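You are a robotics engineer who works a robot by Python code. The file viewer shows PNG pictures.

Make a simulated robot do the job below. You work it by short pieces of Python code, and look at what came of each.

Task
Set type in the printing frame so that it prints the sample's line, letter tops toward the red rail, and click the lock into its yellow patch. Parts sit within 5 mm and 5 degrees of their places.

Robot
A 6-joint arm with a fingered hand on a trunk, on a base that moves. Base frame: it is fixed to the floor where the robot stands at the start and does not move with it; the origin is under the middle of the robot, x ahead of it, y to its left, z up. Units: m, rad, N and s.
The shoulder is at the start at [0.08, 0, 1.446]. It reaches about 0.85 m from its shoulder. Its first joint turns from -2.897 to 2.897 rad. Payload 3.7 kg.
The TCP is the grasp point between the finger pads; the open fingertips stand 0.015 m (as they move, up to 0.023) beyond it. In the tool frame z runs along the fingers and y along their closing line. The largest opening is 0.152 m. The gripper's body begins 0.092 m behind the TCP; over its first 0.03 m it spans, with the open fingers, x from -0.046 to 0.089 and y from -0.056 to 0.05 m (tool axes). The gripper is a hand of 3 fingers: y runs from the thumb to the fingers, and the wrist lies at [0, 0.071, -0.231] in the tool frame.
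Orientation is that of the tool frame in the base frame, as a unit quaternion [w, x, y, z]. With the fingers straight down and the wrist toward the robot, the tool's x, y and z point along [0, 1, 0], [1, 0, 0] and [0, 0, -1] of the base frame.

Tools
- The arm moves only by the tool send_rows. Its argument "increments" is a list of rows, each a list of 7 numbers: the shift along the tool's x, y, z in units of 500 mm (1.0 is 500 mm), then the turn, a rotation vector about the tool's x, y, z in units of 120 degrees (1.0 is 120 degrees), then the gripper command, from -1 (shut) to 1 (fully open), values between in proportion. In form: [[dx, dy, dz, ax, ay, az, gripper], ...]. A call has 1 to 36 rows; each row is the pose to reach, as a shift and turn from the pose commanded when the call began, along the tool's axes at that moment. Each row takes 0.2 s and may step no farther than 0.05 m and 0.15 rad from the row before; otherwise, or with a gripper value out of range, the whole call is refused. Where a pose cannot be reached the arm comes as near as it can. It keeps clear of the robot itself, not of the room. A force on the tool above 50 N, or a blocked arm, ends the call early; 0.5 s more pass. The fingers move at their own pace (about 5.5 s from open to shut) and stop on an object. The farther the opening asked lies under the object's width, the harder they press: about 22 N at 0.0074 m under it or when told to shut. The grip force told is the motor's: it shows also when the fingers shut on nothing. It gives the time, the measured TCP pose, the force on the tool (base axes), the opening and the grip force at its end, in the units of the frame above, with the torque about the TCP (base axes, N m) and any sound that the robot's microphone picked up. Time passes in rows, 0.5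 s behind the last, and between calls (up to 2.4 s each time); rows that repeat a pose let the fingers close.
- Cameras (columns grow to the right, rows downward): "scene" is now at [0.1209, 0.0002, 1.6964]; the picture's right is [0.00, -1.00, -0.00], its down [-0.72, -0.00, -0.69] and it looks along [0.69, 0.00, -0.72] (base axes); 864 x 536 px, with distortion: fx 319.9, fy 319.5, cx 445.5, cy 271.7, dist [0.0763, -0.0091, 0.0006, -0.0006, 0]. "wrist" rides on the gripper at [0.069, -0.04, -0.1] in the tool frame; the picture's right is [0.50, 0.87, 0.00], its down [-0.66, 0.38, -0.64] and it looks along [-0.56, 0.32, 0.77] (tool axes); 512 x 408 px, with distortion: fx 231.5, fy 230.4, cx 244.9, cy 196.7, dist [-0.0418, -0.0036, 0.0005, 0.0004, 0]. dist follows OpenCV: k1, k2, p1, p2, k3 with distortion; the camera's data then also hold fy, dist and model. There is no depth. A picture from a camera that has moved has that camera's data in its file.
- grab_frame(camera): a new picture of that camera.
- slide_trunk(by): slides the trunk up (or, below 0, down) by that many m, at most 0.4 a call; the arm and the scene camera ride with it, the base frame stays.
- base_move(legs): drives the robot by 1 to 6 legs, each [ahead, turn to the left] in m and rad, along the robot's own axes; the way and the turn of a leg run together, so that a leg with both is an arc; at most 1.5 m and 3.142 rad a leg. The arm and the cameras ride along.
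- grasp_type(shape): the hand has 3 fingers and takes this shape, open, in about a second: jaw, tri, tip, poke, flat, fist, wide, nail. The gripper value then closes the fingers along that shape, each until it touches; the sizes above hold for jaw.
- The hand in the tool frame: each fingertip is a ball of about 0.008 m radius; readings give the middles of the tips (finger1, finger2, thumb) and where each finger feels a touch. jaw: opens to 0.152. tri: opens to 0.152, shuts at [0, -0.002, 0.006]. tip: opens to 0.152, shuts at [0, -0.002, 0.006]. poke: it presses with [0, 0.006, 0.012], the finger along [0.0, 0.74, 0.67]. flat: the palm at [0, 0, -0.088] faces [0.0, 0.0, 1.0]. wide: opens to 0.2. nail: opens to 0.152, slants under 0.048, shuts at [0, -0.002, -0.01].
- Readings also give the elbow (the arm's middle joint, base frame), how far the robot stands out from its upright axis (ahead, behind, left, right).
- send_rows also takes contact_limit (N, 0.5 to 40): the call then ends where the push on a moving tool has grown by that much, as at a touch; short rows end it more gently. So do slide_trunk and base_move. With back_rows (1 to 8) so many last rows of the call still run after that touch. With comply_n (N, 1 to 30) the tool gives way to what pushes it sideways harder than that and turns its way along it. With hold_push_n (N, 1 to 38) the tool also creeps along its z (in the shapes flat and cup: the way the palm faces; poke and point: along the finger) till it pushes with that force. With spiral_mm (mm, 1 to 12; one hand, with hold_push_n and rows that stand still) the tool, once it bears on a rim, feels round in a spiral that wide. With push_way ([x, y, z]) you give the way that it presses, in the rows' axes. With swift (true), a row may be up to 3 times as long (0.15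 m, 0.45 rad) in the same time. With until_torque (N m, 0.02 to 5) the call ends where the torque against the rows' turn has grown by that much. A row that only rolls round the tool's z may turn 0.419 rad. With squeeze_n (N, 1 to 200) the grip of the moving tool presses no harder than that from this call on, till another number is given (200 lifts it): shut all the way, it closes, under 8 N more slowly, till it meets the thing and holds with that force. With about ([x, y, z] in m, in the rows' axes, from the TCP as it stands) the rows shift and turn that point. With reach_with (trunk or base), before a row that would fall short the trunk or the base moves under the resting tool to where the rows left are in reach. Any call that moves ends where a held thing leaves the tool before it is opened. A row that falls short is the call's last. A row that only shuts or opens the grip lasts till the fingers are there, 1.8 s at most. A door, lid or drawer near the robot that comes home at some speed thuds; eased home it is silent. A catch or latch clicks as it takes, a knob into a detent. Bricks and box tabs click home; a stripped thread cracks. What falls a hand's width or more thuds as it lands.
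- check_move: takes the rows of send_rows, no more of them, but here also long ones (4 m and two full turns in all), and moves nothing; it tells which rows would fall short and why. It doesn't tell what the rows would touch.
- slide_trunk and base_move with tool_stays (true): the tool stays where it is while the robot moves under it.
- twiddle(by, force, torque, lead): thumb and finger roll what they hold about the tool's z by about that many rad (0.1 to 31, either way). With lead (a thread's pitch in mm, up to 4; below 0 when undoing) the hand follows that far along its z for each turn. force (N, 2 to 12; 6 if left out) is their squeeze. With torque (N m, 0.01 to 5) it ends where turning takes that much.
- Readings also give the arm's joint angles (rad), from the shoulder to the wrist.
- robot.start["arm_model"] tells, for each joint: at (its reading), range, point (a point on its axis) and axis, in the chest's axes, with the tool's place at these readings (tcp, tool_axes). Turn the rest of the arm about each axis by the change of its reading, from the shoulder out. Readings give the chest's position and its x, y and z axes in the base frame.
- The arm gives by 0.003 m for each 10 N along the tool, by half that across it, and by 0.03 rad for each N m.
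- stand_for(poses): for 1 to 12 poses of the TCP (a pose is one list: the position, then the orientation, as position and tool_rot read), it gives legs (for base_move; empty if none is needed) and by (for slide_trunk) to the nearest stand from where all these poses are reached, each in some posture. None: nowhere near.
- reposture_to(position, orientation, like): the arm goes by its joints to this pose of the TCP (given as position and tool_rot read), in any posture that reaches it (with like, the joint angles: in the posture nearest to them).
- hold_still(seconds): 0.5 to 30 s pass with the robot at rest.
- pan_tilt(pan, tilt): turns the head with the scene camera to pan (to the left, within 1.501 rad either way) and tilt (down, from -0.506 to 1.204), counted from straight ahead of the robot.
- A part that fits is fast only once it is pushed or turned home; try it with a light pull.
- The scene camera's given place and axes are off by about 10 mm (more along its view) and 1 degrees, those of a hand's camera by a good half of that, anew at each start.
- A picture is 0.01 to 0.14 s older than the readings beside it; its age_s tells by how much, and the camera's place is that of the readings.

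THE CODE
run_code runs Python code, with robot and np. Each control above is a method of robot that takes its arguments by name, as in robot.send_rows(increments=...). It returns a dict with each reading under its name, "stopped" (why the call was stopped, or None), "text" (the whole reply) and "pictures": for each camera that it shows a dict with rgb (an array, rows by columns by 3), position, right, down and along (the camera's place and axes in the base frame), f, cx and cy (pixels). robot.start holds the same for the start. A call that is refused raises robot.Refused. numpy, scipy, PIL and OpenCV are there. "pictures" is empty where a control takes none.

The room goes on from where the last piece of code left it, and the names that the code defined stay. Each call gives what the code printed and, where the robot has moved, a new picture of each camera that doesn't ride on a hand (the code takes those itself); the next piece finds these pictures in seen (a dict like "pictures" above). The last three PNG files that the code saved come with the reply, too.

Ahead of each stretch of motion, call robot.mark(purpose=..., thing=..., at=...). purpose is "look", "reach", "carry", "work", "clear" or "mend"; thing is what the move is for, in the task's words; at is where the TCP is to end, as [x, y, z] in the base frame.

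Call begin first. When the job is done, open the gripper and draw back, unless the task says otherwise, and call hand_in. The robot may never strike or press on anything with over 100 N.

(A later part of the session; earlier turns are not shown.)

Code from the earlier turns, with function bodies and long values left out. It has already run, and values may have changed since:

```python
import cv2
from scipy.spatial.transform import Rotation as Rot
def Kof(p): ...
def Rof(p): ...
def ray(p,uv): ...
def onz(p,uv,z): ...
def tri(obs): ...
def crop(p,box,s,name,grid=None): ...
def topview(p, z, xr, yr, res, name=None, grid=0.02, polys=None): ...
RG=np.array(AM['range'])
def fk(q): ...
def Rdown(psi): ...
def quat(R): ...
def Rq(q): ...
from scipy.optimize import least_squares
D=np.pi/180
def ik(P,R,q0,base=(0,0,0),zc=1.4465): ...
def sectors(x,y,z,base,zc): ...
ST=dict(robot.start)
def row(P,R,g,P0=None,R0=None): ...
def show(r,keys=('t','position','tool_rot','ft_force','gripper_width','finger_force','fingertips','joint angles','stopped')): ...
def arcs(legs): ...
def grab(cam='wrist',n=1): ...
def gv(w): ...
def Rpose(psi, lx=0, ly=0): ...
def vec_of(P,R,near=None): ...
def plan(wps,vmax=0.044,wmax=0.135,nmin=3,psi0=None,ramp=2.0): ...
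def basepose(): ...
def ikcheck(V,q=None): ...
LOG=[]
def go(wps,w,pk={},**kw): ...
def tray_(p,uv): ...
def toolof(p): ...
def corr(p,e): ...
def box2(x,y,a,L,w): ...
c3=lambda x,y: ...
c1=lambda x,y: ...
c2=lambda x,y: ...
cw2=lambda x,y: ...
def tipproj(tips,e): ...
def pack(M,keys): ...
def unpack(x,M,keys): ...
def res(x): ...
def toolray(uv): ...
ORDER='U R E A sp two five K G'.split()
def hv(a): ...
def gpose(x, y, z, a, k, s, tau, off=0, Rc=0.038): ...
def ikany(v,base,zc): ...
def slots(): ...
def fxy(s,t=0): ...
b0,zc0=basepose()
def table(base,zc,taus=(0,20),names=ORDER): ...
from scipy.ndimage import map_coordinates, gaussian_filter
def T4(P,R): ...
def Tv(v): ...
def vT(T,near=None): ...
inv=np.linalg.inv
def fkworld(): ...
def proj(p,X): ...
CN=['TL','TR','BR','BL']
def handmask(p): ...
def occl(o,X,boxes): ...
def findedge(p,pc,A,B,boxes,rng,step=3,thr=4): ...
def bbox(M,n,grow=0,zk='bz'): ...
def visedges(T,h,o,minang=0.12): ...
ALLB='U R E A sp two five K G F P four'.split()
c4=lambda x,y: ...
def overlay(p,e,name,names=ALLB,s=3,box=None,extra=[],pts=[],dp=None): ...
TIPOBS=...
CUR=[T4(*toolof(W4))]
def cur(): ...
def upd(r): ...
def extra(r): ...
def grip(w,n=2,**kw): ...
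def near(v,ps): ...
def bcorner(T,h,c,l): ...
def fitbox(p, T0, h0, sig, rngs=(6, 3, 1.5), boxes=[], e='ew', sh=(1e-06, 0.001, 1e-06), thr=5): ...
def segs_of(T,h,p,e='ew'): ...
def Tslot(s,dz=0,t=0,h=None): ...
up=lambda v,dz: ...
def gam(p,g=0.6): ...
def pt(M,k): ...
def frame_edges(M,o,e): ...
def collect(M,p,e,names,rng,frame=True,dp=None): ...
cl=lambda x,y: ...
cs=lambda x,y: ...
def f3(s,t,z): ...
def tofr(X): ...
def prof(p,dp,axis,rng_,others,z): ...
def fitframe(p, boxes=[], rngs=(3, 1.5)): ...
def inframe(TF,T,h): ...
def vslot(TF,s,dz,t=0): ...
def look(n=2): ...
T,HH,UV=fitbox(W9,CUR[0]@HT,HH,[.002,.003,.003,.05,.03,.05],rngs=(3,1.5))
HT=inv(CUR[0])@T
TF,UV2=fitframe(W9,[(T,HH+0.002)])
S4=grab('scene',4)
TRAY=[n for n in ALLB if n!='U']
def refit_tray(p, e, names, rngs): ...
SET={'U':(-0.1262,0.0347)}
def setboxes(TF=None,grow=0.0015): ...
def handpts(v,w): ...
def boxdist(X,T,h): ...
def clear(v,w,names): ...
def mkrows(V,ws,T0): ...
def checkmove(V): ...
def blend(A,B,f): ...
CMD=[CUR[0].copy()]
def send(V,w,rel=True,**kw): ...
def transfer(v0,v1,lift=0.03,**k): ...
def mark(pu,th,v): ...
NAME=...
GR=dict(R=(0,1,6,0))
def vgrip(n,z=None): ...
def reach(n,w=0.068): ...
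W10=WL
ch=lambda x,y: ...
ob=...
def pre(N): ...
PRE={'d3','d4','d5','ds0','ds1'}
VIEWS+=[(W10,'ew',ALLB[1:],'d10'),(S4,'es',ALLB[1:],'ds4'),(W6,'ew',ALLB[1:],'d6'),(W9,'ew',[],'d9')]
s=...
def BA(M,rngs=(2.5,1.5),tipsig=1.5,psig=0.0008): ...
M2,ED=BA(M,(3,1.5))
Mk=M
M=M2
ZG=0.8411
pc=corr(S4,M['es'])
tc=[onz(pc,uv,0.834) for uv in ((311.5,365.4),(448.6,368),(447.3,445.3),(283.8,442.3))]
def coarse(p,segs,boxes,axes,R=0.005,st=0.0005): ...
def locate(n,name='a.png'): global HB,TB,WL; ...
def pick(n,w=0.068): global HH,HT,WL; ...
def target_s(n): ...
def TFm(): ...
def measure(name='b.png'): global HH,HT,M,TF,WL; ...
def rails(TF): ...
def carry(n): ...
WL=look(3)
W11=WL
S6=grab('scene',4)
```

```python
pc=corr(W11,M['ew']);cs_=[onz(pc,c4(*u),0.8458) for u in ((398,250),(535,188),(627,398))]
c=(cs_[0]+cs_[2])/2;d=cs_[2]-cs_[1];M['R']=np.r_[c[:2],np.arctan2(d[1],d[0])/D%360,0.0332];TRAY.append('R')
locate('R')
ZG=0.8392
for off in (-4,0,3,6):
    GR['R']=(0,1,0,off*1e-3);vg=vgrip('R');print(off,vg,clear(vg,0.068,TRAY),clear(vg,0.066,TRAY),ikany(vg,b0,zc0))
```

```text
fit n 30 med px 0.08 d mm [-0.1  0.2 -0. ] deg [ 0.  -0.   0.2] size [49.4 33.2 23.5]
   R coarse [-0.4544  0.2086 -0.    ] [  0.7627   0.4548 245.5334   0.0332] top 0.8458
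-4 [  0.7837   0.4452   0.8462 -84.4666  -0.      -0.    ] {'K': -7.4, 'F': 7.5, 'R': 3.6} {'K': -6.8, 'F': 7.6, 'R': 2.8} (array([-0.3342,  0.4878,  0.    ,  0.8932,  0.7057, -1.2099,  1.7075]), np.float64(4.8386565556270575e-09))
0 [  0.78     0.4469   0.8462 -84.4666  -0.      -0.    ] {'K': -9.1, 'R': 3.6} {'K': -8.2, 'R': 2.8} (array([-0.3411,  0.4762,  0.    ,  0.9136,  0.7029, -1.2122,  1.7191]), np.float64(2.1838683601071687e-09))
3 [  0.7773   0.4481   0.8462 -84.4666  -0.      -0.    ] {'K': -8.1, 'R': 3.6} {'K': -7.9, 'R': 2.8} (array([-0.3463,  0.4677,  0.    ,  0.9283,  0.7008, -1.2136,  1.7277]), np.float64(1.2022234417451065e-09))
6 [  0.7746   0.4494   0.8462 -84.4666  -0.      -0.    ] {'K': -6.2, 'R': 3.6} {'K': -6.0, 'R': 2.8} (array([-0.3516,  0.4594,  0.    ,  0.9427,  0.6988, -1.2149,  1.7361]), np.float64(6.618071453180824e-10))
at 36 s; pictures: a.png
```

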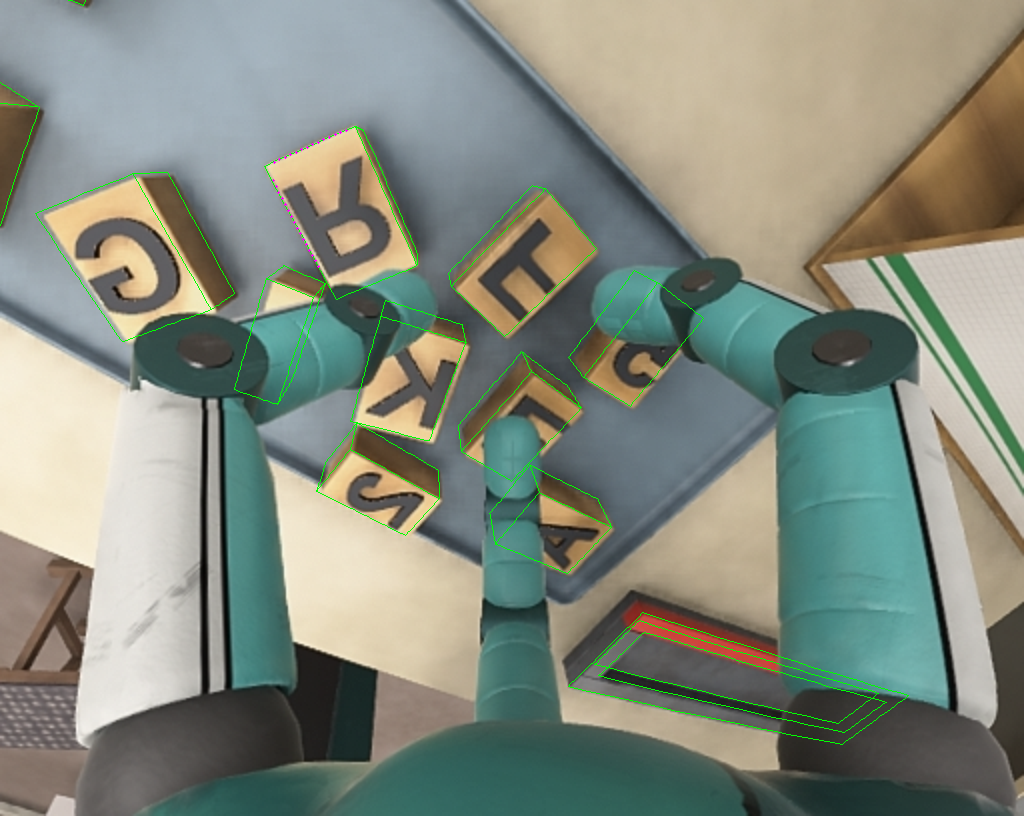

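```python
def vgrip(n,z=None):
    k,s,tau,off=GR[n][:4];Rc=0.0355 if s%2 else (M[n][3]/2+0.006)/0.866
    return near(gpose(*M[n][:2],ZG if z is None else z,M[n][2],k,s,tau,off,Rc),vT(CUR[0])[3])
for off in (-12,-9,-6,-3,0):
    GR['R']=(2,2,0,off*1e-3);vg=vgrip('R');print(off,vg,clear(vg,0.0494,TRAY),ikany(vg,b0,zc0))
for s in (-0.069,):
    for dz in (0,0.03,0.045):
        print(ikany(gpose(*fxy(s),0.851+dz,M['fr'][2],2,2,0,-0.007,0.026),b0,zc0))
```

```text
-12 [   0.7731    0.4776    0.8462 -114.4666    0.       -0.    ] {'sp': 4.9, 'R': 3.7} (array([-0.4644,  0.3935,  0.    ,  1.0535,  0.47  , -0.8918,  2.3678]), np.float64(1.5061711375861518e-09))
-9 [   0.7719    0.4748    0.8462 -114.4666    0.       -0.    ] {'sp': 2.2, 'R': 3.7} (array([-0.4604,  0.3839,  0.    ,  1.0692,  0.4701, -0.8991,  2.3669]), np.float64(8.848157674874305e-10))
-6 [   0.7706    0.4721    0.8462 -114.4666    0.       -0.    ] {'sp': -0.5, 'R': 3.7} (array([-0.4564,  0.3745,  0.    ,  1.0846,  0.4703, -0.9061,  2.3657]), np.float64(5.117234003133991e-10))
-3 [   0.7694    0.4694    0.8462 -114.4666    0.       -0.    ] {'sp': -2.8, 'R': 3.7} (array([-0.4524,  0.3651,  0.    ,  1.0996,  0.4707, -0.913 ,  2.3645]), np.float64(2.9128504335512394e-10))
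0 [   0.7681    0.4666    0.8462 -114.4666    0.       -0.    ] {'sp': -4.9, 'R': 3.7} (array([-0.4483,  0.3559,  0.    ,  1.1143,  0.4711, -0.9197,  2.363 ]), np.float64(1.6353025674978905e-10))
(array([ 0.6689,  0.507 ,  0.    ,  0.906 , -0.5148, -1.8921, -0.8581]), np.float64(2.5356538738294096e-09))
(array([ 0.6693,  0.4805,  0.    ,  1.0666, -0.5421, -2.0071, -0.9317]), np.float64(0.0008174492921703803))
(array([ 0.6758,  0.496 ,  0.    ,  1.0638, -0.5487, -2.0071, -0.9523]), np.float64(0.012453455518978758))
at 36 s; pictures: none, as the robot has not moved
```

```python
GR['R']=(2,2,-4,-0.0095);vg=vgrip('R');print(clear(vg,0.0494,TRAY))
mark('mend',NAME['R'],vg)
r=go([up(vg,0.042),up(vg,0.028)],0.05,rel=False)
locate('R','b.png')
def descend(n,w):
    vg=vgrip(n,ZG+0.6*(TB[2,3]+HB[2]-M['bz'][1]));v0=vT(CUR[0],vg[3]);dz=v0[2]-vg[2]
    r=send(np.array([up(vg,dz*f) for f in (0.78,0.42,0.12,0)]),w)
    assert not r['stopped'] and abs(r['ft_force'][2])<3 and not any(r.get('touch') or [])
def inhand(n):
    global HT,HH,WL
    WL=look(2);bx=[bbox(M,m,0.0015) for m in TRAY if m!=n];T=TB.copy();T[:3,3]+=coarse(WL,segs_of(T,HB,WL),bx,T[:3,:2])
    T,HH,UV=fitbox(WL,T,HB,[.003,.003,.001,.03,.03,.05],rngs=(3,1.5),boxes=bx,sh=(1e-6,0.0003,1e-6));HT=inv(CUR[0])@T
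    overlay(WL,'ew','a.png',names=[],extra=segs_of(T,HH,WL),pts=UV,s=2)
    print('  touches on the sort (from top middle, mm)',[None if a is None else (((inv(HT)@np.r_[a,1])[:3]-[0,0,HH[2]])*1e3).round(1) for a in ST.get('touch',[])])
descend('R',0.05)
r=grip(0,n=1,squeeze_n=10);inhand('R')
```

```text
{'sp': 3.5, 'R': 3.7}
t 38.2 pos [0.7707, 0.4768, 0.8715] err mm/deg [0.4 1.7 0.5 0.2 0.1 0.2] F [0.6, 1.4, -0.3] w 0.0496 ff 0.0 stop None {}
  fit n 112 med px 0.17 d mm [-0.1  0.3  0.8] deg [-0.  -0.1 -0.1] size [49.4 33.6 23.5]
   R coarse [-1.4062  1.7385 -0.    ] [  0.7616   0.4565 245.4079   0.0336] top 0.8466
t 39.3 pos [0.7697, 0.4779, 0.8467] err mm/deg [-0.7 -0.2 -0.9 -0.2  0.2  0.1] F [0.8, 0.5, 0.6] w 0.0496 ff 0.1 stop None {}
t 41.5 F [0.1, 0.3, 0.7] w 0.0195 ff 10.2 stop None
  tips [[0.0236, 0.012, 0.0047], [-0.0232, 0.0133, 0.0057], [0.0, -0.0045, 0.0045]] {'mean force': [-0.1, 0.0, -0.06], 'touch': [[0.0169, 0.0129, 0.0062], [-0.0173, 0.013, 0.0058], [-0.0002, 0.0016, 0.0047]]}
  fit n 61 med px 0.11 d mm [ 0.2 -0.9 -0.9] deg [-1.2  1.5 -0.5] size [49.4 33.8 23.5]
  touches on the sort (from top middle, mm) [array([-14.1,  17.5,  -6.4]), array([-13.8, -16.7,  -6.7]), array([-25.4,   0.3,  -6.3])]
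at 42 s; pictures: scene, b.png, a.png
```

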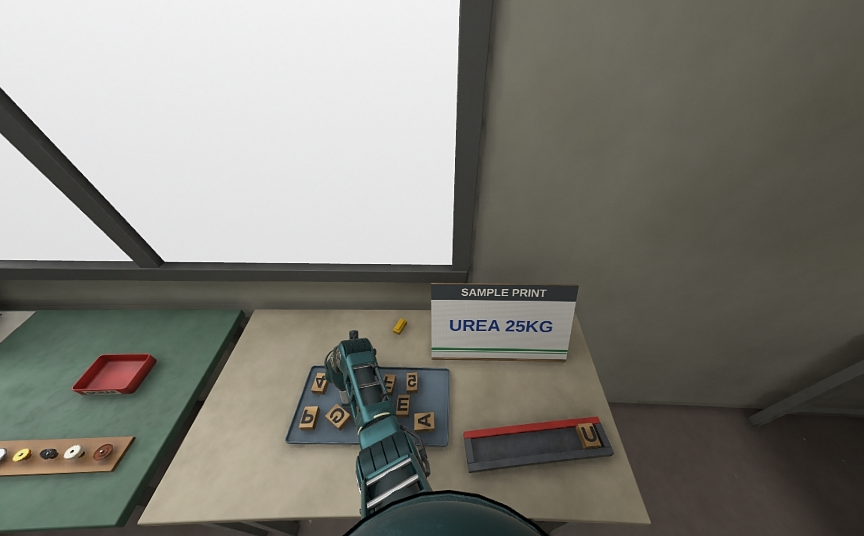

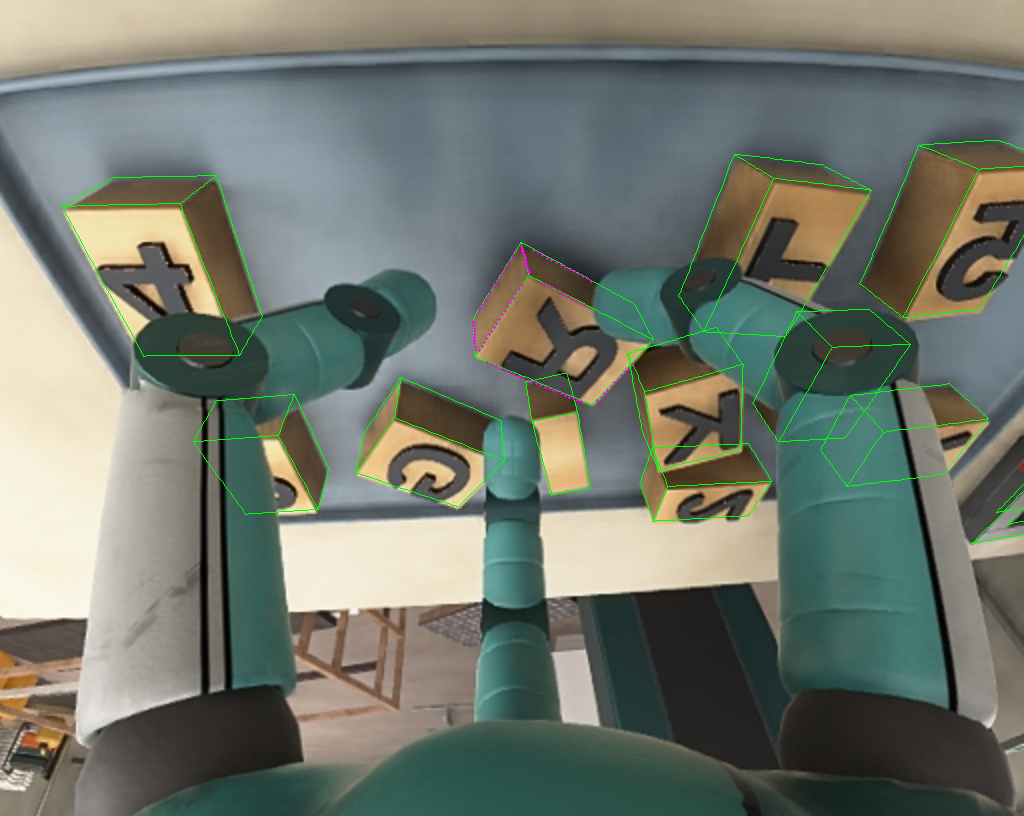

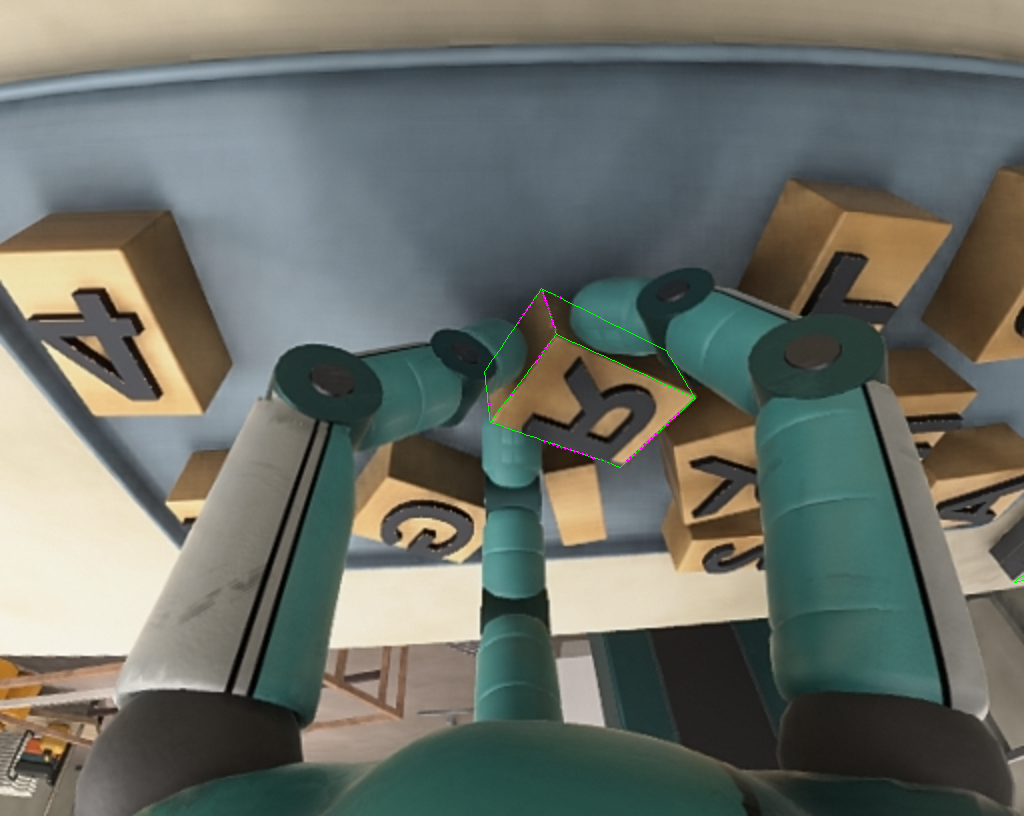

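```python
TRAY.remove('R');M['R'][3]=0.0334
def lowest(V,held=True):
    z=[]
    for v in V:
        X=handpts(v,0.068);a=(X[:,2]-X[:,3]).min()
        if held: T=Tv(v)@HT;a=min(a,min(bcorner(T,HH,c,0)[2] for c in CN))
        z.append(a)
    return np.array(z)
def carry(n,s=None,dz=0.029,drop=0.014):
    s=target_s(n) if s is None else s
    V=transfer(vT(CMD[0]),vslot(TFm(),s,dz),lift=0.036,zmid=0.915,drop=drop);print('  lowest',lowest(V).round(3))
    assert checkmove(V)
    mark('carry',NAME[n],vslot(TFm(),s,0.003));r=send(V,0,rel=False);assert not r['stopped'];return measure()
sR=-0.070
print(clear(vslot(TFm(),sR,0.003),0.043,[]))
A=carry('R',sR,0.019,0.012)
```

```text
{'setU': 0.1}
  rows 25 lean [ 0.  7. 14. 21. 29. 36. 38. 32.  0.] ik err 0.0043 margins [2.14 1.02 0.5  2.14 0.   0.56] max dq 0.2 yaw -114>14
Traceback (most recent call last):
  File "code38", line 17, in <module>
    A=carry('R',sR,0.019,0.012)
  File "code38", line 12, in carry
    V=transfer(vT(CMD[0]),vslot(TFm(),s,dz),lift=0.036,zmid=0.915,drop=drop);print('  lowest',lowest(V).round(3))
  File "code30", line 30, in transfer
    V=_tr(v0,v1,lift,**k);v0=near(v0,V[0][3])
  File "code29", line 43, in transfer
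    assert er<1e-3
           ^^^^^^^
AssertionError
at 42 s; pictures: none, as the robot has not moved
```

```python
def timeparam(VV,vmax=0.046,wmax=0.14,r0=2.0,r1=3.0):
    Rs=Rot.from_matrix([Rpose(*v[3:]) for v in VV])
    c=np.r_[0,np.cumsum(np.maximum(np.linalg.norm(np.diff(VV[:,:3],axis=0),axis=1)/vmax,(Rs[:-1].inv()*Rs[1:]).magnitude()/wmax)+1e-9)]
    n=max(3,int(c[-1]))
    while True:
        k=np.arange(n)+0.5;v=np.minimum(1,np.minimum(k/r0,(n-k)/r1))
        if v.sum()>=c[-1]: break
        n+=1
    t=np.cumsum(v)/v.sum()*c[-1];return np.stack([np.interp(t,c,VV[:,j]) for j in range(6)],1)
def transfer(v0,v1,lift=0.03,drop=0.014,zmid=0.905):
    b,zc=basepose();az=lambda v:np.arctan2(v[1]-b[1]-0.08*np.sin(b[2]),v[0]-b[0]-0.08*np.cos(b[2]))/D
    v0=near(v0,az(v0)-ST['joint angles'][6]/D);v1=near(v1,az(v1)-ikany(v1,b,zc)[0][6]/D)
    a,e=up(v0,lift),up(v1,drop);fs=np.linspace(0,1,41);need=[]
    def mid(f,lam):
        m=a+(e-a)*f;m[2]+=max(0,zmid-(a[2]+e[2])/2)*max(0,np.sin(np.pi*f))**.7+0.045*np.sin(lam*D);m[4:]+=lam*np.cross(hv(az(m)),[0,0,1])[:2];return m
    lam=0
    for f in fs:
        for lam in range(max(0,lam-12),65,2):
            q,er=ikany(mid(f,lam),b,zc)
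            if er<1e-3 and q[5]>RG[5,0]+0.05 and q[3]>0.5: break
        need.append(lam)
    env=np.array(need,float)
    for _ in range(1500): env[1:-1]=np.maximum(env[1:-1],(env[:-2]+env[2:])/2)
    VV=np.array([v0]+[mid(f,l) for f,l in zip(fs,env)]+[v1])
    V=timeparam(VV)
    er,m,qs=ikcheck(V);print('  rows',len(V),'lean',env[::5].round(),'ik err %.4f'%er,'margins',m.round(2),'max dq',np.abs(np.diff(qs,axis=0)).max().round(2),'yaw %d>%d'%(v0[3],v1[3]))
    assert er<1e-3
    return V
sR=-0.069
A=carry('R',sR,0.019,0.012)
```

```text
rows 25 lean [ 0.  7. 15. 22. 30. 36. 36. 30.  8.] ik err 0.0000 margins [2.14 1.02 0.51 2.14 0.05 0.54] max dq 0.19 yaw -114>14
  lowest [0.833 0.86  0.869 0.874 0.879 0.885 0.891 0.898 0.903 0.907 0.908 0.907 0.904 0.901 0.898 0.895 0.892 0.889 0.886 0.881 0.876 0.869 0.861 0.853 0.85 ]
   every row is in reach
t 46.8 pos [0.6921, -0.0714, 0.8731] err mm/deg [-0.1 -0.3  0.  -0.   0.   0. ] F [-0.8, -1.4, -0.2] w 0.0195 ff 10.3 stop None {'touch': [[0.0168, 0.0125, 0.0046], [-0.0164, 0.0137, 0.0052], [-0.0005, 0.0009, 0.0056]]}
  fit n 59 med px 0.12 d mm [0.2 0.1 0.2] deg [1.6 0.2 0.9] size [49.4 33.9 23.5]
  frame n 227 med 0.13 [ 0.92 -1.12 -0.11 -0.89]
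  frame coarse [-1.2 -1.3 -0. ]
  in frame: t 0.5 s -66.9 bottom 20.1 ypr [1.  0.2 1.6] faces -83.9 -50.0
  fit n 36 med px 0.27 d mm [-0.3 -0.4 -0. ] deg [ 0.  -0.   0.5] size [49.7 34.7 23.6]
  in frame: t -0.3 s -126.6 bottom -0.0 ypr [ 0.5 -0.   0. ] faces -144.0 -109.3
at 47 s; pictures: scene, b.png
```

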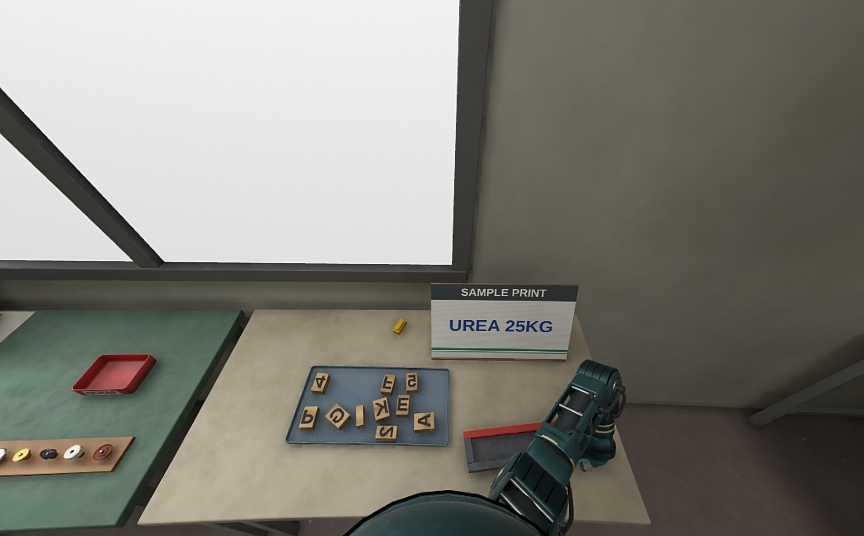

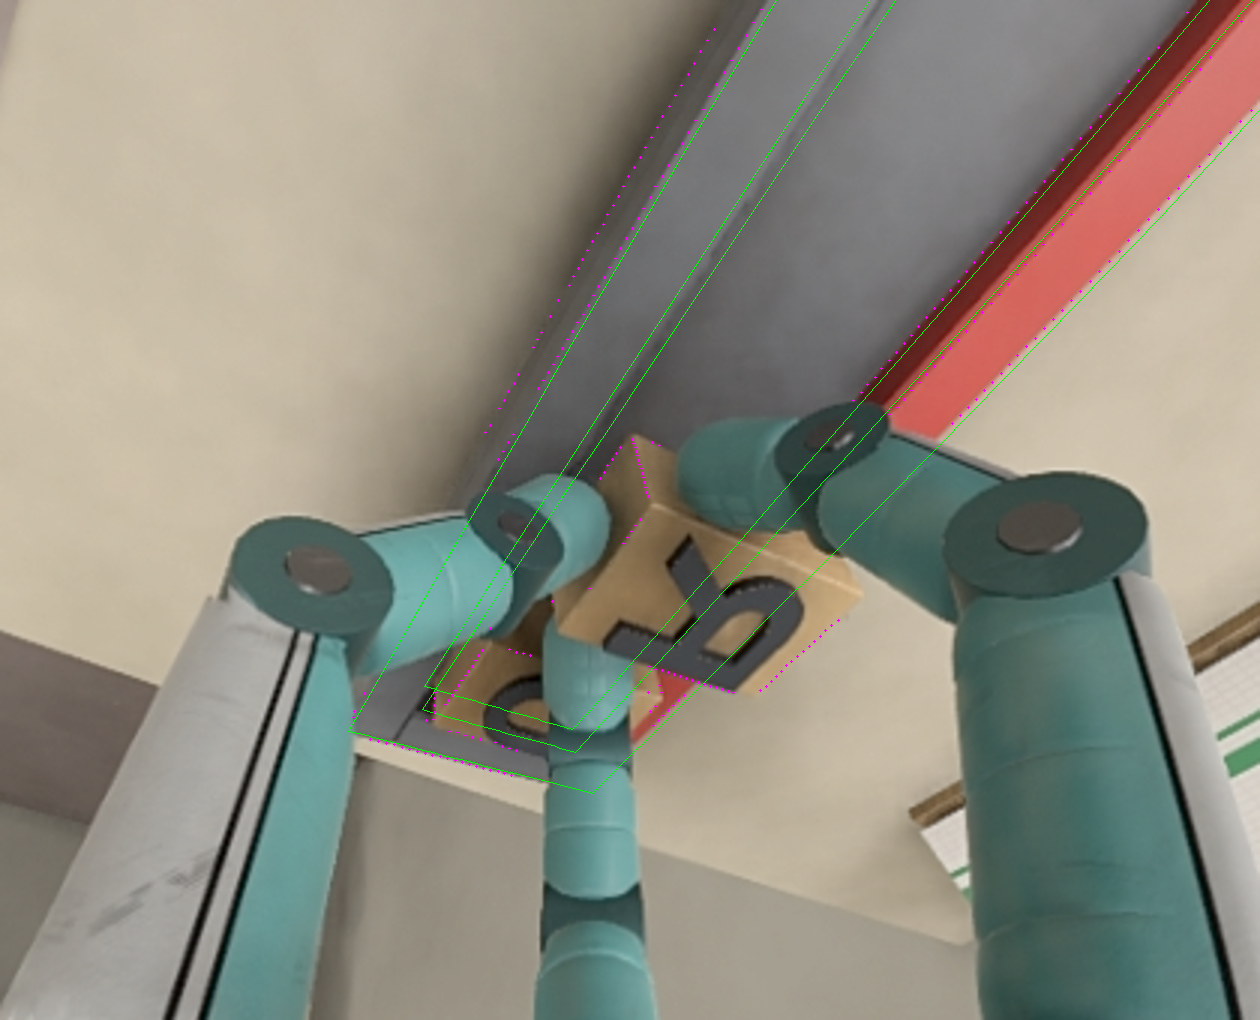

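```python
def lower(n,s,dz1,A,cl=7):
    z0=A[2,3]-HH[2];mark('carry',NAME[n],vslot(TF,s,dz1))
    zs=[z0-0.003]+list(np.linspace(z0-0.003,dz1+0.002,max(2,int((z0-dz1-0.005)/0.0045)+2))[1:])+[dz1]
    return send(np.array([vslot(TF,s,z) for z in zs]),0,contact_limit=cl)
def release(n,w):
    global WL,TF
    mark('clear',NAME[n],up(vT(CUR[0]),0.03));r=grip(w,n=1)
    WL=look();A=inv(TF)@CUR[0]@HT;T=TF@T4([0,A[1,3],HH[2]],np.eye(3));TF,UV2=fitframe(WL,[(T,HH+0.002)]+setboxes())
    T,h,UV=fitbox(WL,T,HH,[.001,.002,.001,.02,.02,.02],rngs=(4,2.5,1.5),boxes=setboxes(TF)+rails(TF),sh=(1e-6,1e-4,1e-6));A=inframe(TF,T,h)
    SET[n]=(A[1,3],M[n][3]);overlay(gam(WL,0.7),'ew','c.png',names=[],pts=np.r_[UV,UV2],s=2)
r=lower('R',-0.0685,0.005,A);A=measure(None)
if A[2,3]-HH[2]<0.0075: release('R',0.043)
for k,s_,tau in ((0,1,0),(2,-1,0)):
  for off in (0,4,7,9):
    GR['E']=(k,s_,tau,off*1e-3);vg=vgrip('E');print(k,s_,off,vg,clear(vg,0.066,TRAY),ikany(vg,b0,zc0))
```

```text
t 48.2 pos [0.6909, -0.0738, 0.8582] err mm/deg [-0.3  0.7  0.8  0.2 -0.3 -0.3] F [-0.6, 0.4, 2.7] w 0.0203 ff 10.0 stop None {'touch': [[0.0175, 0.0126, 0.0051], [-0.0169, 0.013, 0.0046], [0.002, -0.0022, 0.0087]]}
  fit n 58 med px 0.14 d mm [ 0.4 -0.2  0.1] deg [-0.2 -0.7  0.3] size [49.4 34.1 23.5]
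  frame n 225 med 0.18 [ 0.52 -1.54 -0.1  -0.5 ]
  frame coarse [-0.5 -0.1  0. ]
  in frame: t -0.1 s -68.5 bottom 5.6 ypr [ 0.5 -1.  -0.6] faces -85.6 -51.5
  fit n 50 med px 0.25 d mm [-0.4 -0.1 -0.1] deg [-0.  -0.  -0.3] size [49.7 34.7 23.6]
  in frame: t -0.4 s -126.3 bottom -0.1 ypr [-0.3 -0.  -0. ] faces -143.7 -109.0
Traceback (most recent call last):
  File "code40", line 12, in <module>
    r=lower('R',-0.0685,0.005,A);A=measure(None)
                                   ~~~~~~~^^^^^^
  File "code33", line 57, in measure
    overlay(gam(WL,0.7),'ew',name,names=[],pts=np.concatenate(pts),s=3,box=(60,0,480,340));return A
    ~~~~~~~^^^^^^^^^^^^^^^^^^^^^^^^^^^^^^^^^^^^^^^^^^^^^^^^^^^^^^^^^^^^^^^^^^^^^^^^^^^^^^^
  File "code17", line 105, in overlay
    im.save(name)
    ~~~~~~~^^^^^^
ValueError: unknown file extension:
at 48 s; pictures: scene
```

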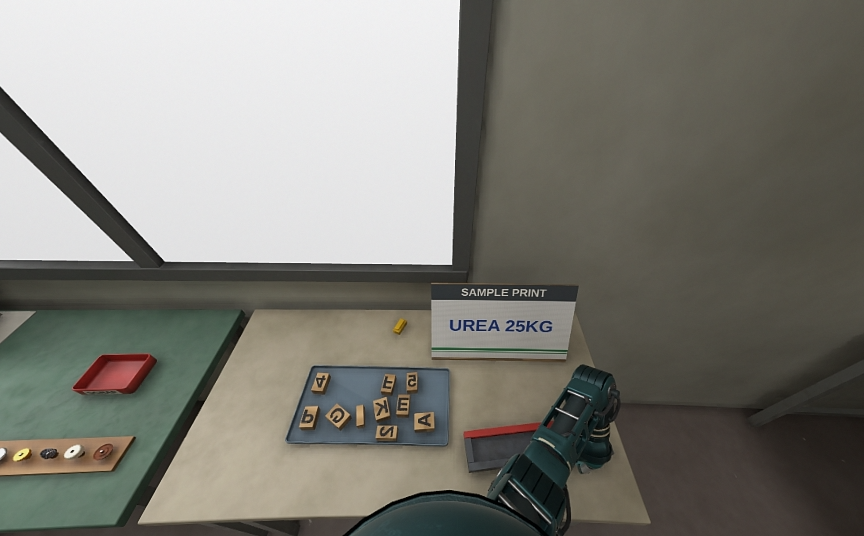

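```python
def release(n,w,dz=0.0015,nr=4):
    global WL,TF
    v0=vT(CUR[0]);A=inv(TF)@CUR[0]@HT;mark('clear',NAME[n],up(v0,0.03))
    r=send(np.array([up(v0,dz*(i+1)/nr) for i in range(nr)]),w) if dz else grip(w,n=1);print('  tips',r['fingertips'])
    WL=look();T=TF@T4([0,A[1,3],HH[2]],np.eye(3));TF,UV2=fitframe(WL,[(T,HH+0.002)]+setboxes())
    T,h,UV=fitbox(WL,T,HH,[.001,.002,.001,.02,.02,.02],rngs=(4,2.5,1.5),boxes=setboxes(TF)+rails(TF),sh=(1e-6,1e-4,1e-6));A=inframe(TF,T,h)
    SET[n]=(A[1,3],M[n][3]);overlay(gam(WL,0.7),'ew','c.png',names=[],pts=np.r_[UV,UV2],s=2)
M['R'][3]=0.0337;SET['U']=(-0.1264,0.0347)
release('R',0.044,0.002)
for k,s_,tau in ((0,1,0),(2,-1,0)):
  for off in (0,4,7,9):
    GR['E']=(k,s_,tau,off*1e-3);vg=vgrip('E');print(k,s_,off,vg,clear(vg,0.066,TRAY),ikany(vg,b0,zc0))
```

```text
t 50.3 pos [0.6919, -0.0718, 0.8572] err mm/deg [ 0.8  0.  -1.  -0.  -0.   0.3] F [0.8, 0.3, 1.0] w 0.0477 ff 0.1 stop None {}
  tips [[0.0262, 0.0151, 0.0064], [-0.0285, 0.0172, 0.0059], [0.0, -0.0309, 0.0061]]
  frame n 284 med 0.13 [ 0.03 -3.14 -0.16 -0.39]
  fit n 79 med px 0.13 d mm [ 0.2 -1.3 -0.5] deg [-0.4 -0.8  0.1] size [49.4 34.1 23.5]
  in frame: t 0.6 s -68.4 bottom -0.6 ypr [ 0.1 -0.8 -0.4] faces -85.5 -51.4
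0 1 0 [   0.7462    0.3251    0.8462 -143.8949   -0.       -0.    ] {'E': 2.8, 'two': 3.9, 'five': 0.1} (array([-0.2048,  0.047 ,  0.    ,  1.5448,  0.2586, -0.9365,  2.7329]), np.float64(2.287618916410611e-13))
0 1 4 [   0.7458    0.3291    0.8462 -143.8949   -0.       -0.    ] {'E': 2.8, 'two': 3.7, 'five': 4.0} (array([-0.2173,  0.0495,  0.    ,  1.5419,  0.2495, -0.9329,  2.7478]), np.float64(2.2559434472763482e-13))
0 1 7 [   0.7454    0.3321    0.8462 -143.8949   -0.       -0.    ] {'E': 2.8, 'two': 3.7, 'five': 7.0} (array([-0.2266,  0.0514,  0.    ,  1.5396,  0.2427, -0.9303,  2.7589]), np.float64(2.2716948387717395e-13))
0 1 9 [   0.7452    0.334     0.8462 -143.8949   -0.       -0.    ] {'E': 2.8, 'two': 3.6} (array([-0.2328,  0.0527,  0.    ,  1.538 ,  0.2381, -0.9286,  2.7663]), np.float64(2.2657023467141694e-13))
2 -1 0 [  0.7424   0.3604   0.8462 -83.8949   0.       0.    ] {'E': 2.8, 'five': -7.8, 'K': -16.6} (array([-0.1732,  0.235 ,  0.    ,  1.2973,  0.6945, -1.4349,  1.6739]), np.float64(4.934479303765945e-11))
2 -1 4 [  0.7428   0.3564   0.8462 -83.8949   0.       0.    ] {'E': 2.8, 'five': -9.9, 'K': -16.6} (array([-0.1626,  0.2329,  0.    ,  1.3003,  0.6951, -1.4423,  1.6663]), np.float64(2.5589047070338604e-11))
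2 -1 7 [  0.7432   0.3534   0.8462 -83.8949   0.       0.    ] {'E': 2.8, 'five': -9.6, 'K': -16.6} (array([-0.1547,  0.2314,  0.    ,  1.3024,  0.6955, -1.4479,  1.6605]), np.float64(1.5045542442357568e-11))
2 -1 9 [  0.7434   0.3514   0.8462 -83.8949   0.       0.    ] {'E': 2.8, 'five': -9.4, 'K': -16.6} (array([-0.1494,  0.2305,  0.    ,  1.3038,  0.6958, -1.4516,  1.6567]), np.float64(1.0083001478249775e-11))
at 50 s; pictures: scene, c.png
```

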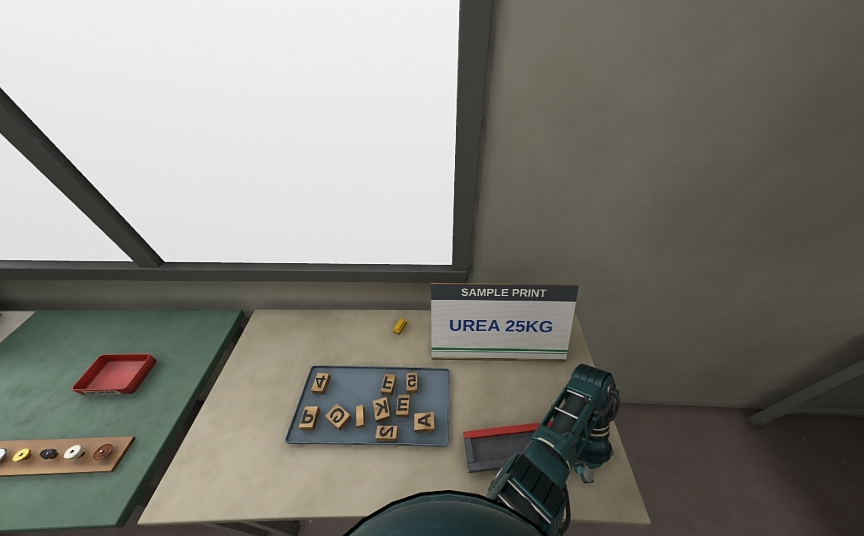

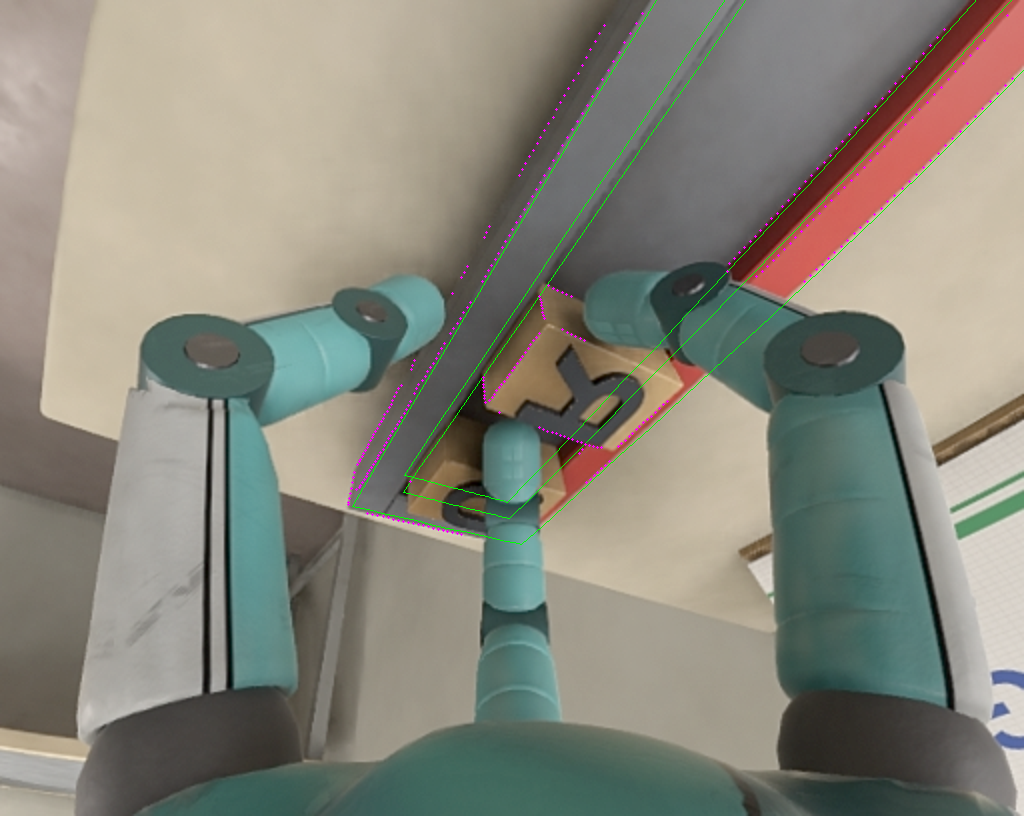

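```python
GR['E']=(0,1,0,0.006);ZG=0.8402
for dz in (0,0.015,0.03): print(ikany(gpose(*fxy(-0.031),0.852+dz,M['fr'][2],0,1,0,0.006,0.0355),b0,zc0))
def reach(n,w=0.067,w0=None):
    vg=vgrip(n);print('  clearance',clear(vg,w,TRAY))
    V=transfer(vT(CMD[0]),up(vg,0.028));print('  lowest',lowest(V,False).round(3))
    assert checkmove(V)
    ws=np.full(len(V),w);ws[:2]=w0 or w
    mark('reach',NAME[n],vg);r=send(V,ws,rel=False);assert not r['stopped'];locate(n,'b.png')
def pick(n,w=0.067):
    descend(n,w);r=grip(0,n=1,squeeze_n=10);inhand(n)
reach('E',w0=0.044)
```

```text
(array([ 0.503 ,  0.3167,  0.    ,  1.2251, -0.6537, -1.8004, -1.2401]), np.float64(3.5062507487865275e-10))
(array([ 0.503 ,  0.31  ,  0.    ,  1.2927, -0.6634, -1.8486, -1.2786]), np.float64(3.214412989424738e-08))
(array([ 0.503 ,  0.3064,  0.    ,  1.355 , -0.6747, -1.8947, -1.3168]), np.float64(8.680396398951167e-11))
  clearance {'E': 3.2, 'two': 3.7, 'five': 6.2}
  rows 27 lean [ 8. 28. 34. 33. 27. 20. 13.  7.  0.] ik err 0.0000 margins [2.14 1.05 0.57 2.09 0.05 0.21] max dq 0.24 yaw 13>-143
  lowest [0.846 0.87  0.875 0.879 0.881 0.882 0.884 0.885 0.887 0.889 0.891 0.893 0.895 0.898 0.897 0.893 0.891 0.888 0.886 0.884 0.883 0.881 0.88  0.877 0.874 0.866
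 0.858]
   every row is in reach
t 56.1 pos [0.7448, 0.3301, 0.877] err mm/deg [ 0.2 -1.4  1.3 -0.2  0.   0.2] F [-0.2, -0.5, 0.0] w 0.0678 ff 0.0 stop None {}
  fit n 127 med px 0.11 d mm [-0.2  0.1  0.2] deg [ 0.1 -0.   0.5] size [49.4 29.6 23.5]
   E coarse [-1.8291 -1.7042  0.    ] [  0.7426   0.3409 186.5655   0.0296] top 0.8459
at 56 s; pictures: scene, b.png
```

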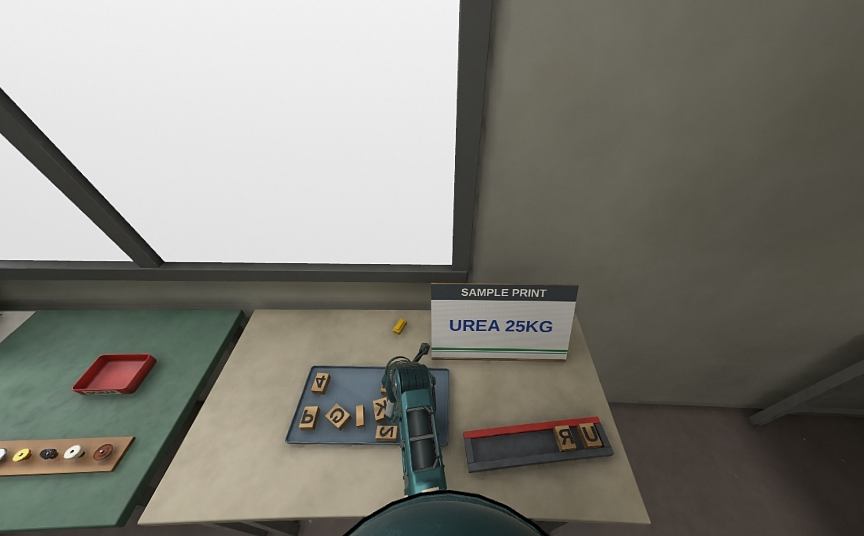

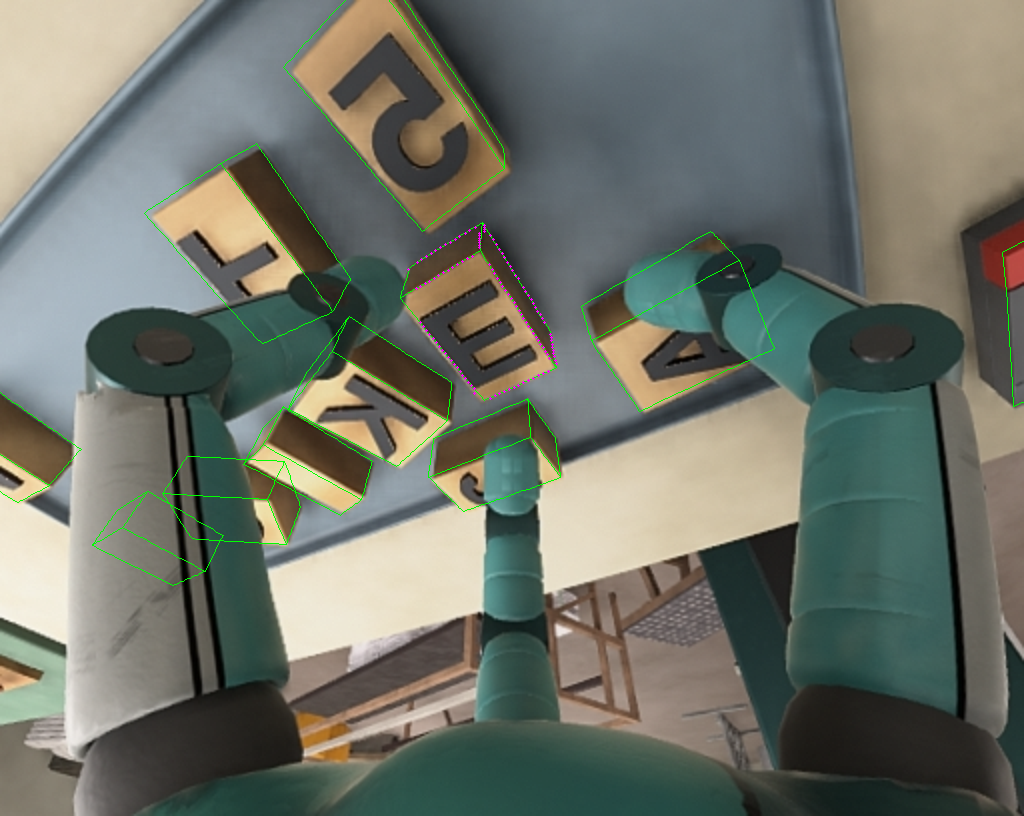

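```python
GR['E']=(0,1,0,0.0065)
pick('E')
```

```text
t 57.4 pos [0.7436, 0.3311, 0.8467] err mm/deg [ 1.5  1.9 -0.9  0.2  0.1 -0.3] F [0.4, -0.4, 0.5] w 0.0678 ff 0.1 stop None {}
t 61.3 F [0.7, 0.0, 0.3] w 0.0433 ff 10.0 stop None
  tips [[0.003, 0.0027, 0.0037], [-0.0302, 0.0176, 0.0043], [-0.0003, -0.0364, 0.005]] {'mean force': [0.1, -0.02, 0.12], 'touch': [[-0.002, -0.0007, 0.0041], [-0.0266, 0.0122, 0.0054], [-0.0032, -0.0307, 0.0047]]}
  fit n 36 med px 0.16 d mm [ 0.1 -0.8 -1. ] deg [-0.3  0.6 -0.9] size [49.4 29.6 23.5]
  touches on the sort (from top middle, mm) [array([-1.3, 11.3, -2.4]), array([22.4, -3.2, -3.6]), array([-26.4,  -5.2,  -3.2])]
at 61 s; pictures: scene, a.png
```

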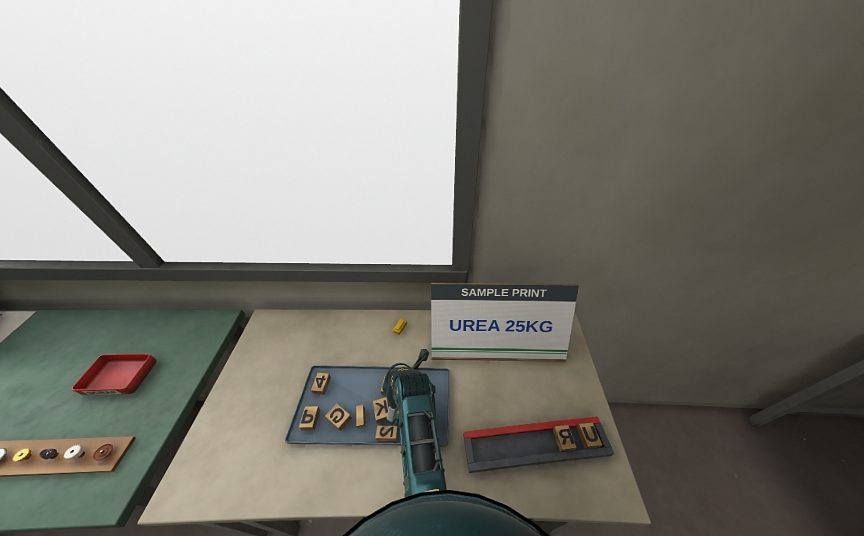

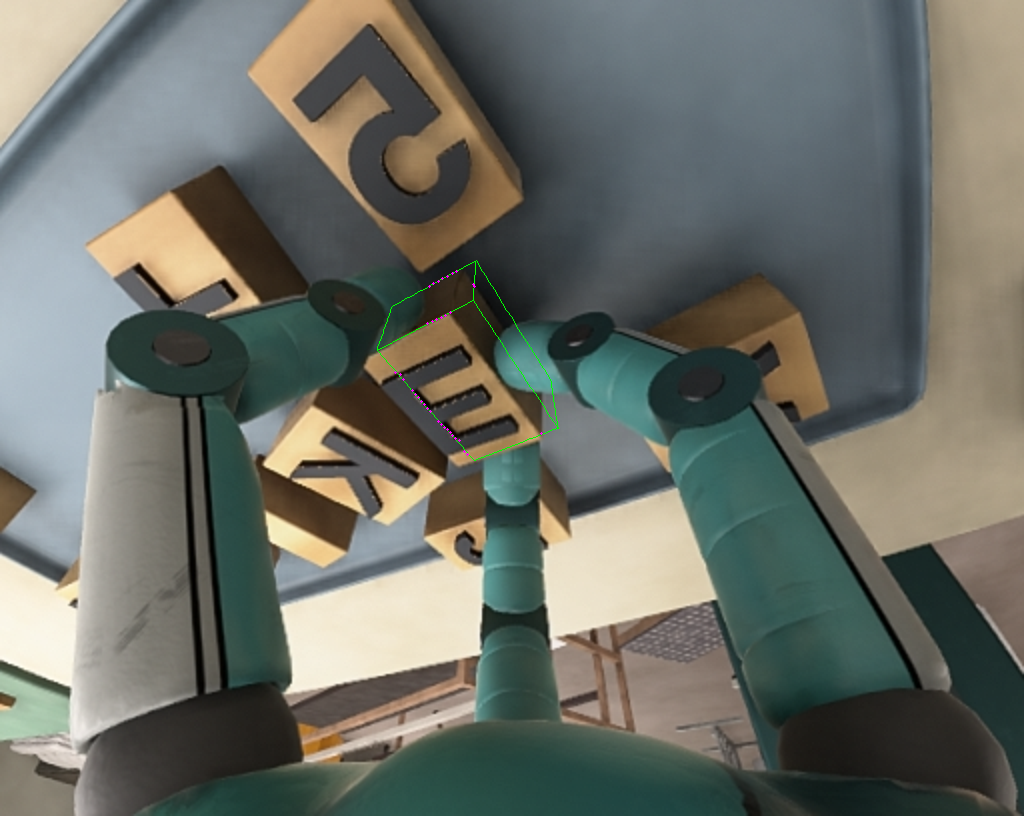

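```python
_hm=handmask
def handmask(p):
    m=_hm(p)
    if m.shape[1]!=512: return m
    g=gaussian_filter(p['rgb'].astype(float),(0.7,0.7,0));t=((g[...,1]>1.12*g[...,0]+1)&(g[...,1]>0.98*g[...,2])).astype('u1')
    from scipy.ndimage import binary_fill_holes
    t=binary_fill_holes(cv2.morphologyEx(cv2.morphologyEx(t,cv2.MORPH_OPEN,np.ones((3,3))),cv2.MORPH_CLOSE,np.ones((5,5)))&cv2.dilate(m,np.ones((9,9))))
    t=cv2.dilate(t.astype('u1')&cv2.dilate(m,np.ones((9,9))),cv2.getStructuringElement(cv2.MORPH_ELLIPSE,(11,11)))
    t[190:,:200]|=m[190:,:200];t[190:,340:]|=m[190:,340:];t[352:]=1
    return t
def fromtouch(T,h):
    A=inv(CUR[0])@T;q=np.array([(inv(A)@np.r_[a,1])[:3] for a in ST.get('touch',[]) if a is not None]);tp=np.array([(inv(A)@np.r_[b,1])[:3] for a,b in zip(ST['touch'],ST['fingertips']) if a is not None])
    d=np.zeros(3);ax=np.argmax(np.abs(tp-q)[:,:2],1)
    for j in (0,1):
        if (ax==j).any(): d[j]=np.mean(q[ax==j,j]-np.sign((tp-q)[ax==j,j])*(h[j]+0.0003))
    return T@T4(d,np.eye(3))
def inhand(n):
    global HT,HH,WL
    WL=look(3);bx=[bbox(M,m,0.0015) for m in TRAY if m!=n];T=fromtouch(TB,HB);T[:3,3]+=coarse(WL,segs_of(T,HB,WL),bx,T[:3,:2],R=0.0025)
    T,HH,UV=fitbox(WL,T,HB,[.002,.002,.0015,.05,.03,.05],rngs=(4,2.5,1.5),boxes=bx,sh=(1e-6,0.0002,1e-6),thr=3);HT=inv(CUR[0])@T
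    overlay(gam(WL,0.7),'ew','a.png',names=[],extra=segs_of(T,HH,WL),pts=UV,s=5,box=(160,90,370,260))
    print('  touches on the sort (from top middle, mm)',[None if a is None else (((inv(HT)@np.r_[a,1])[:3]-[0,0,HH[2]])*1e3).round(1) for a in ST.get('touch',[])])
inhand('E')
```

```text
fit n 83 med px 0.17 d mm [-1.2  1.   1.2] deg [4.4 0.2 0.1] size [49.4 30.7 23.5]
  touches on the sort (from top middle, mm) [array([ 0.1, 16.6, -5.9]), array([23.6,  1.7, -6.1]), array([-25.3,   0.6,  -5.1])]
at 61 s; pictures: a.png
```

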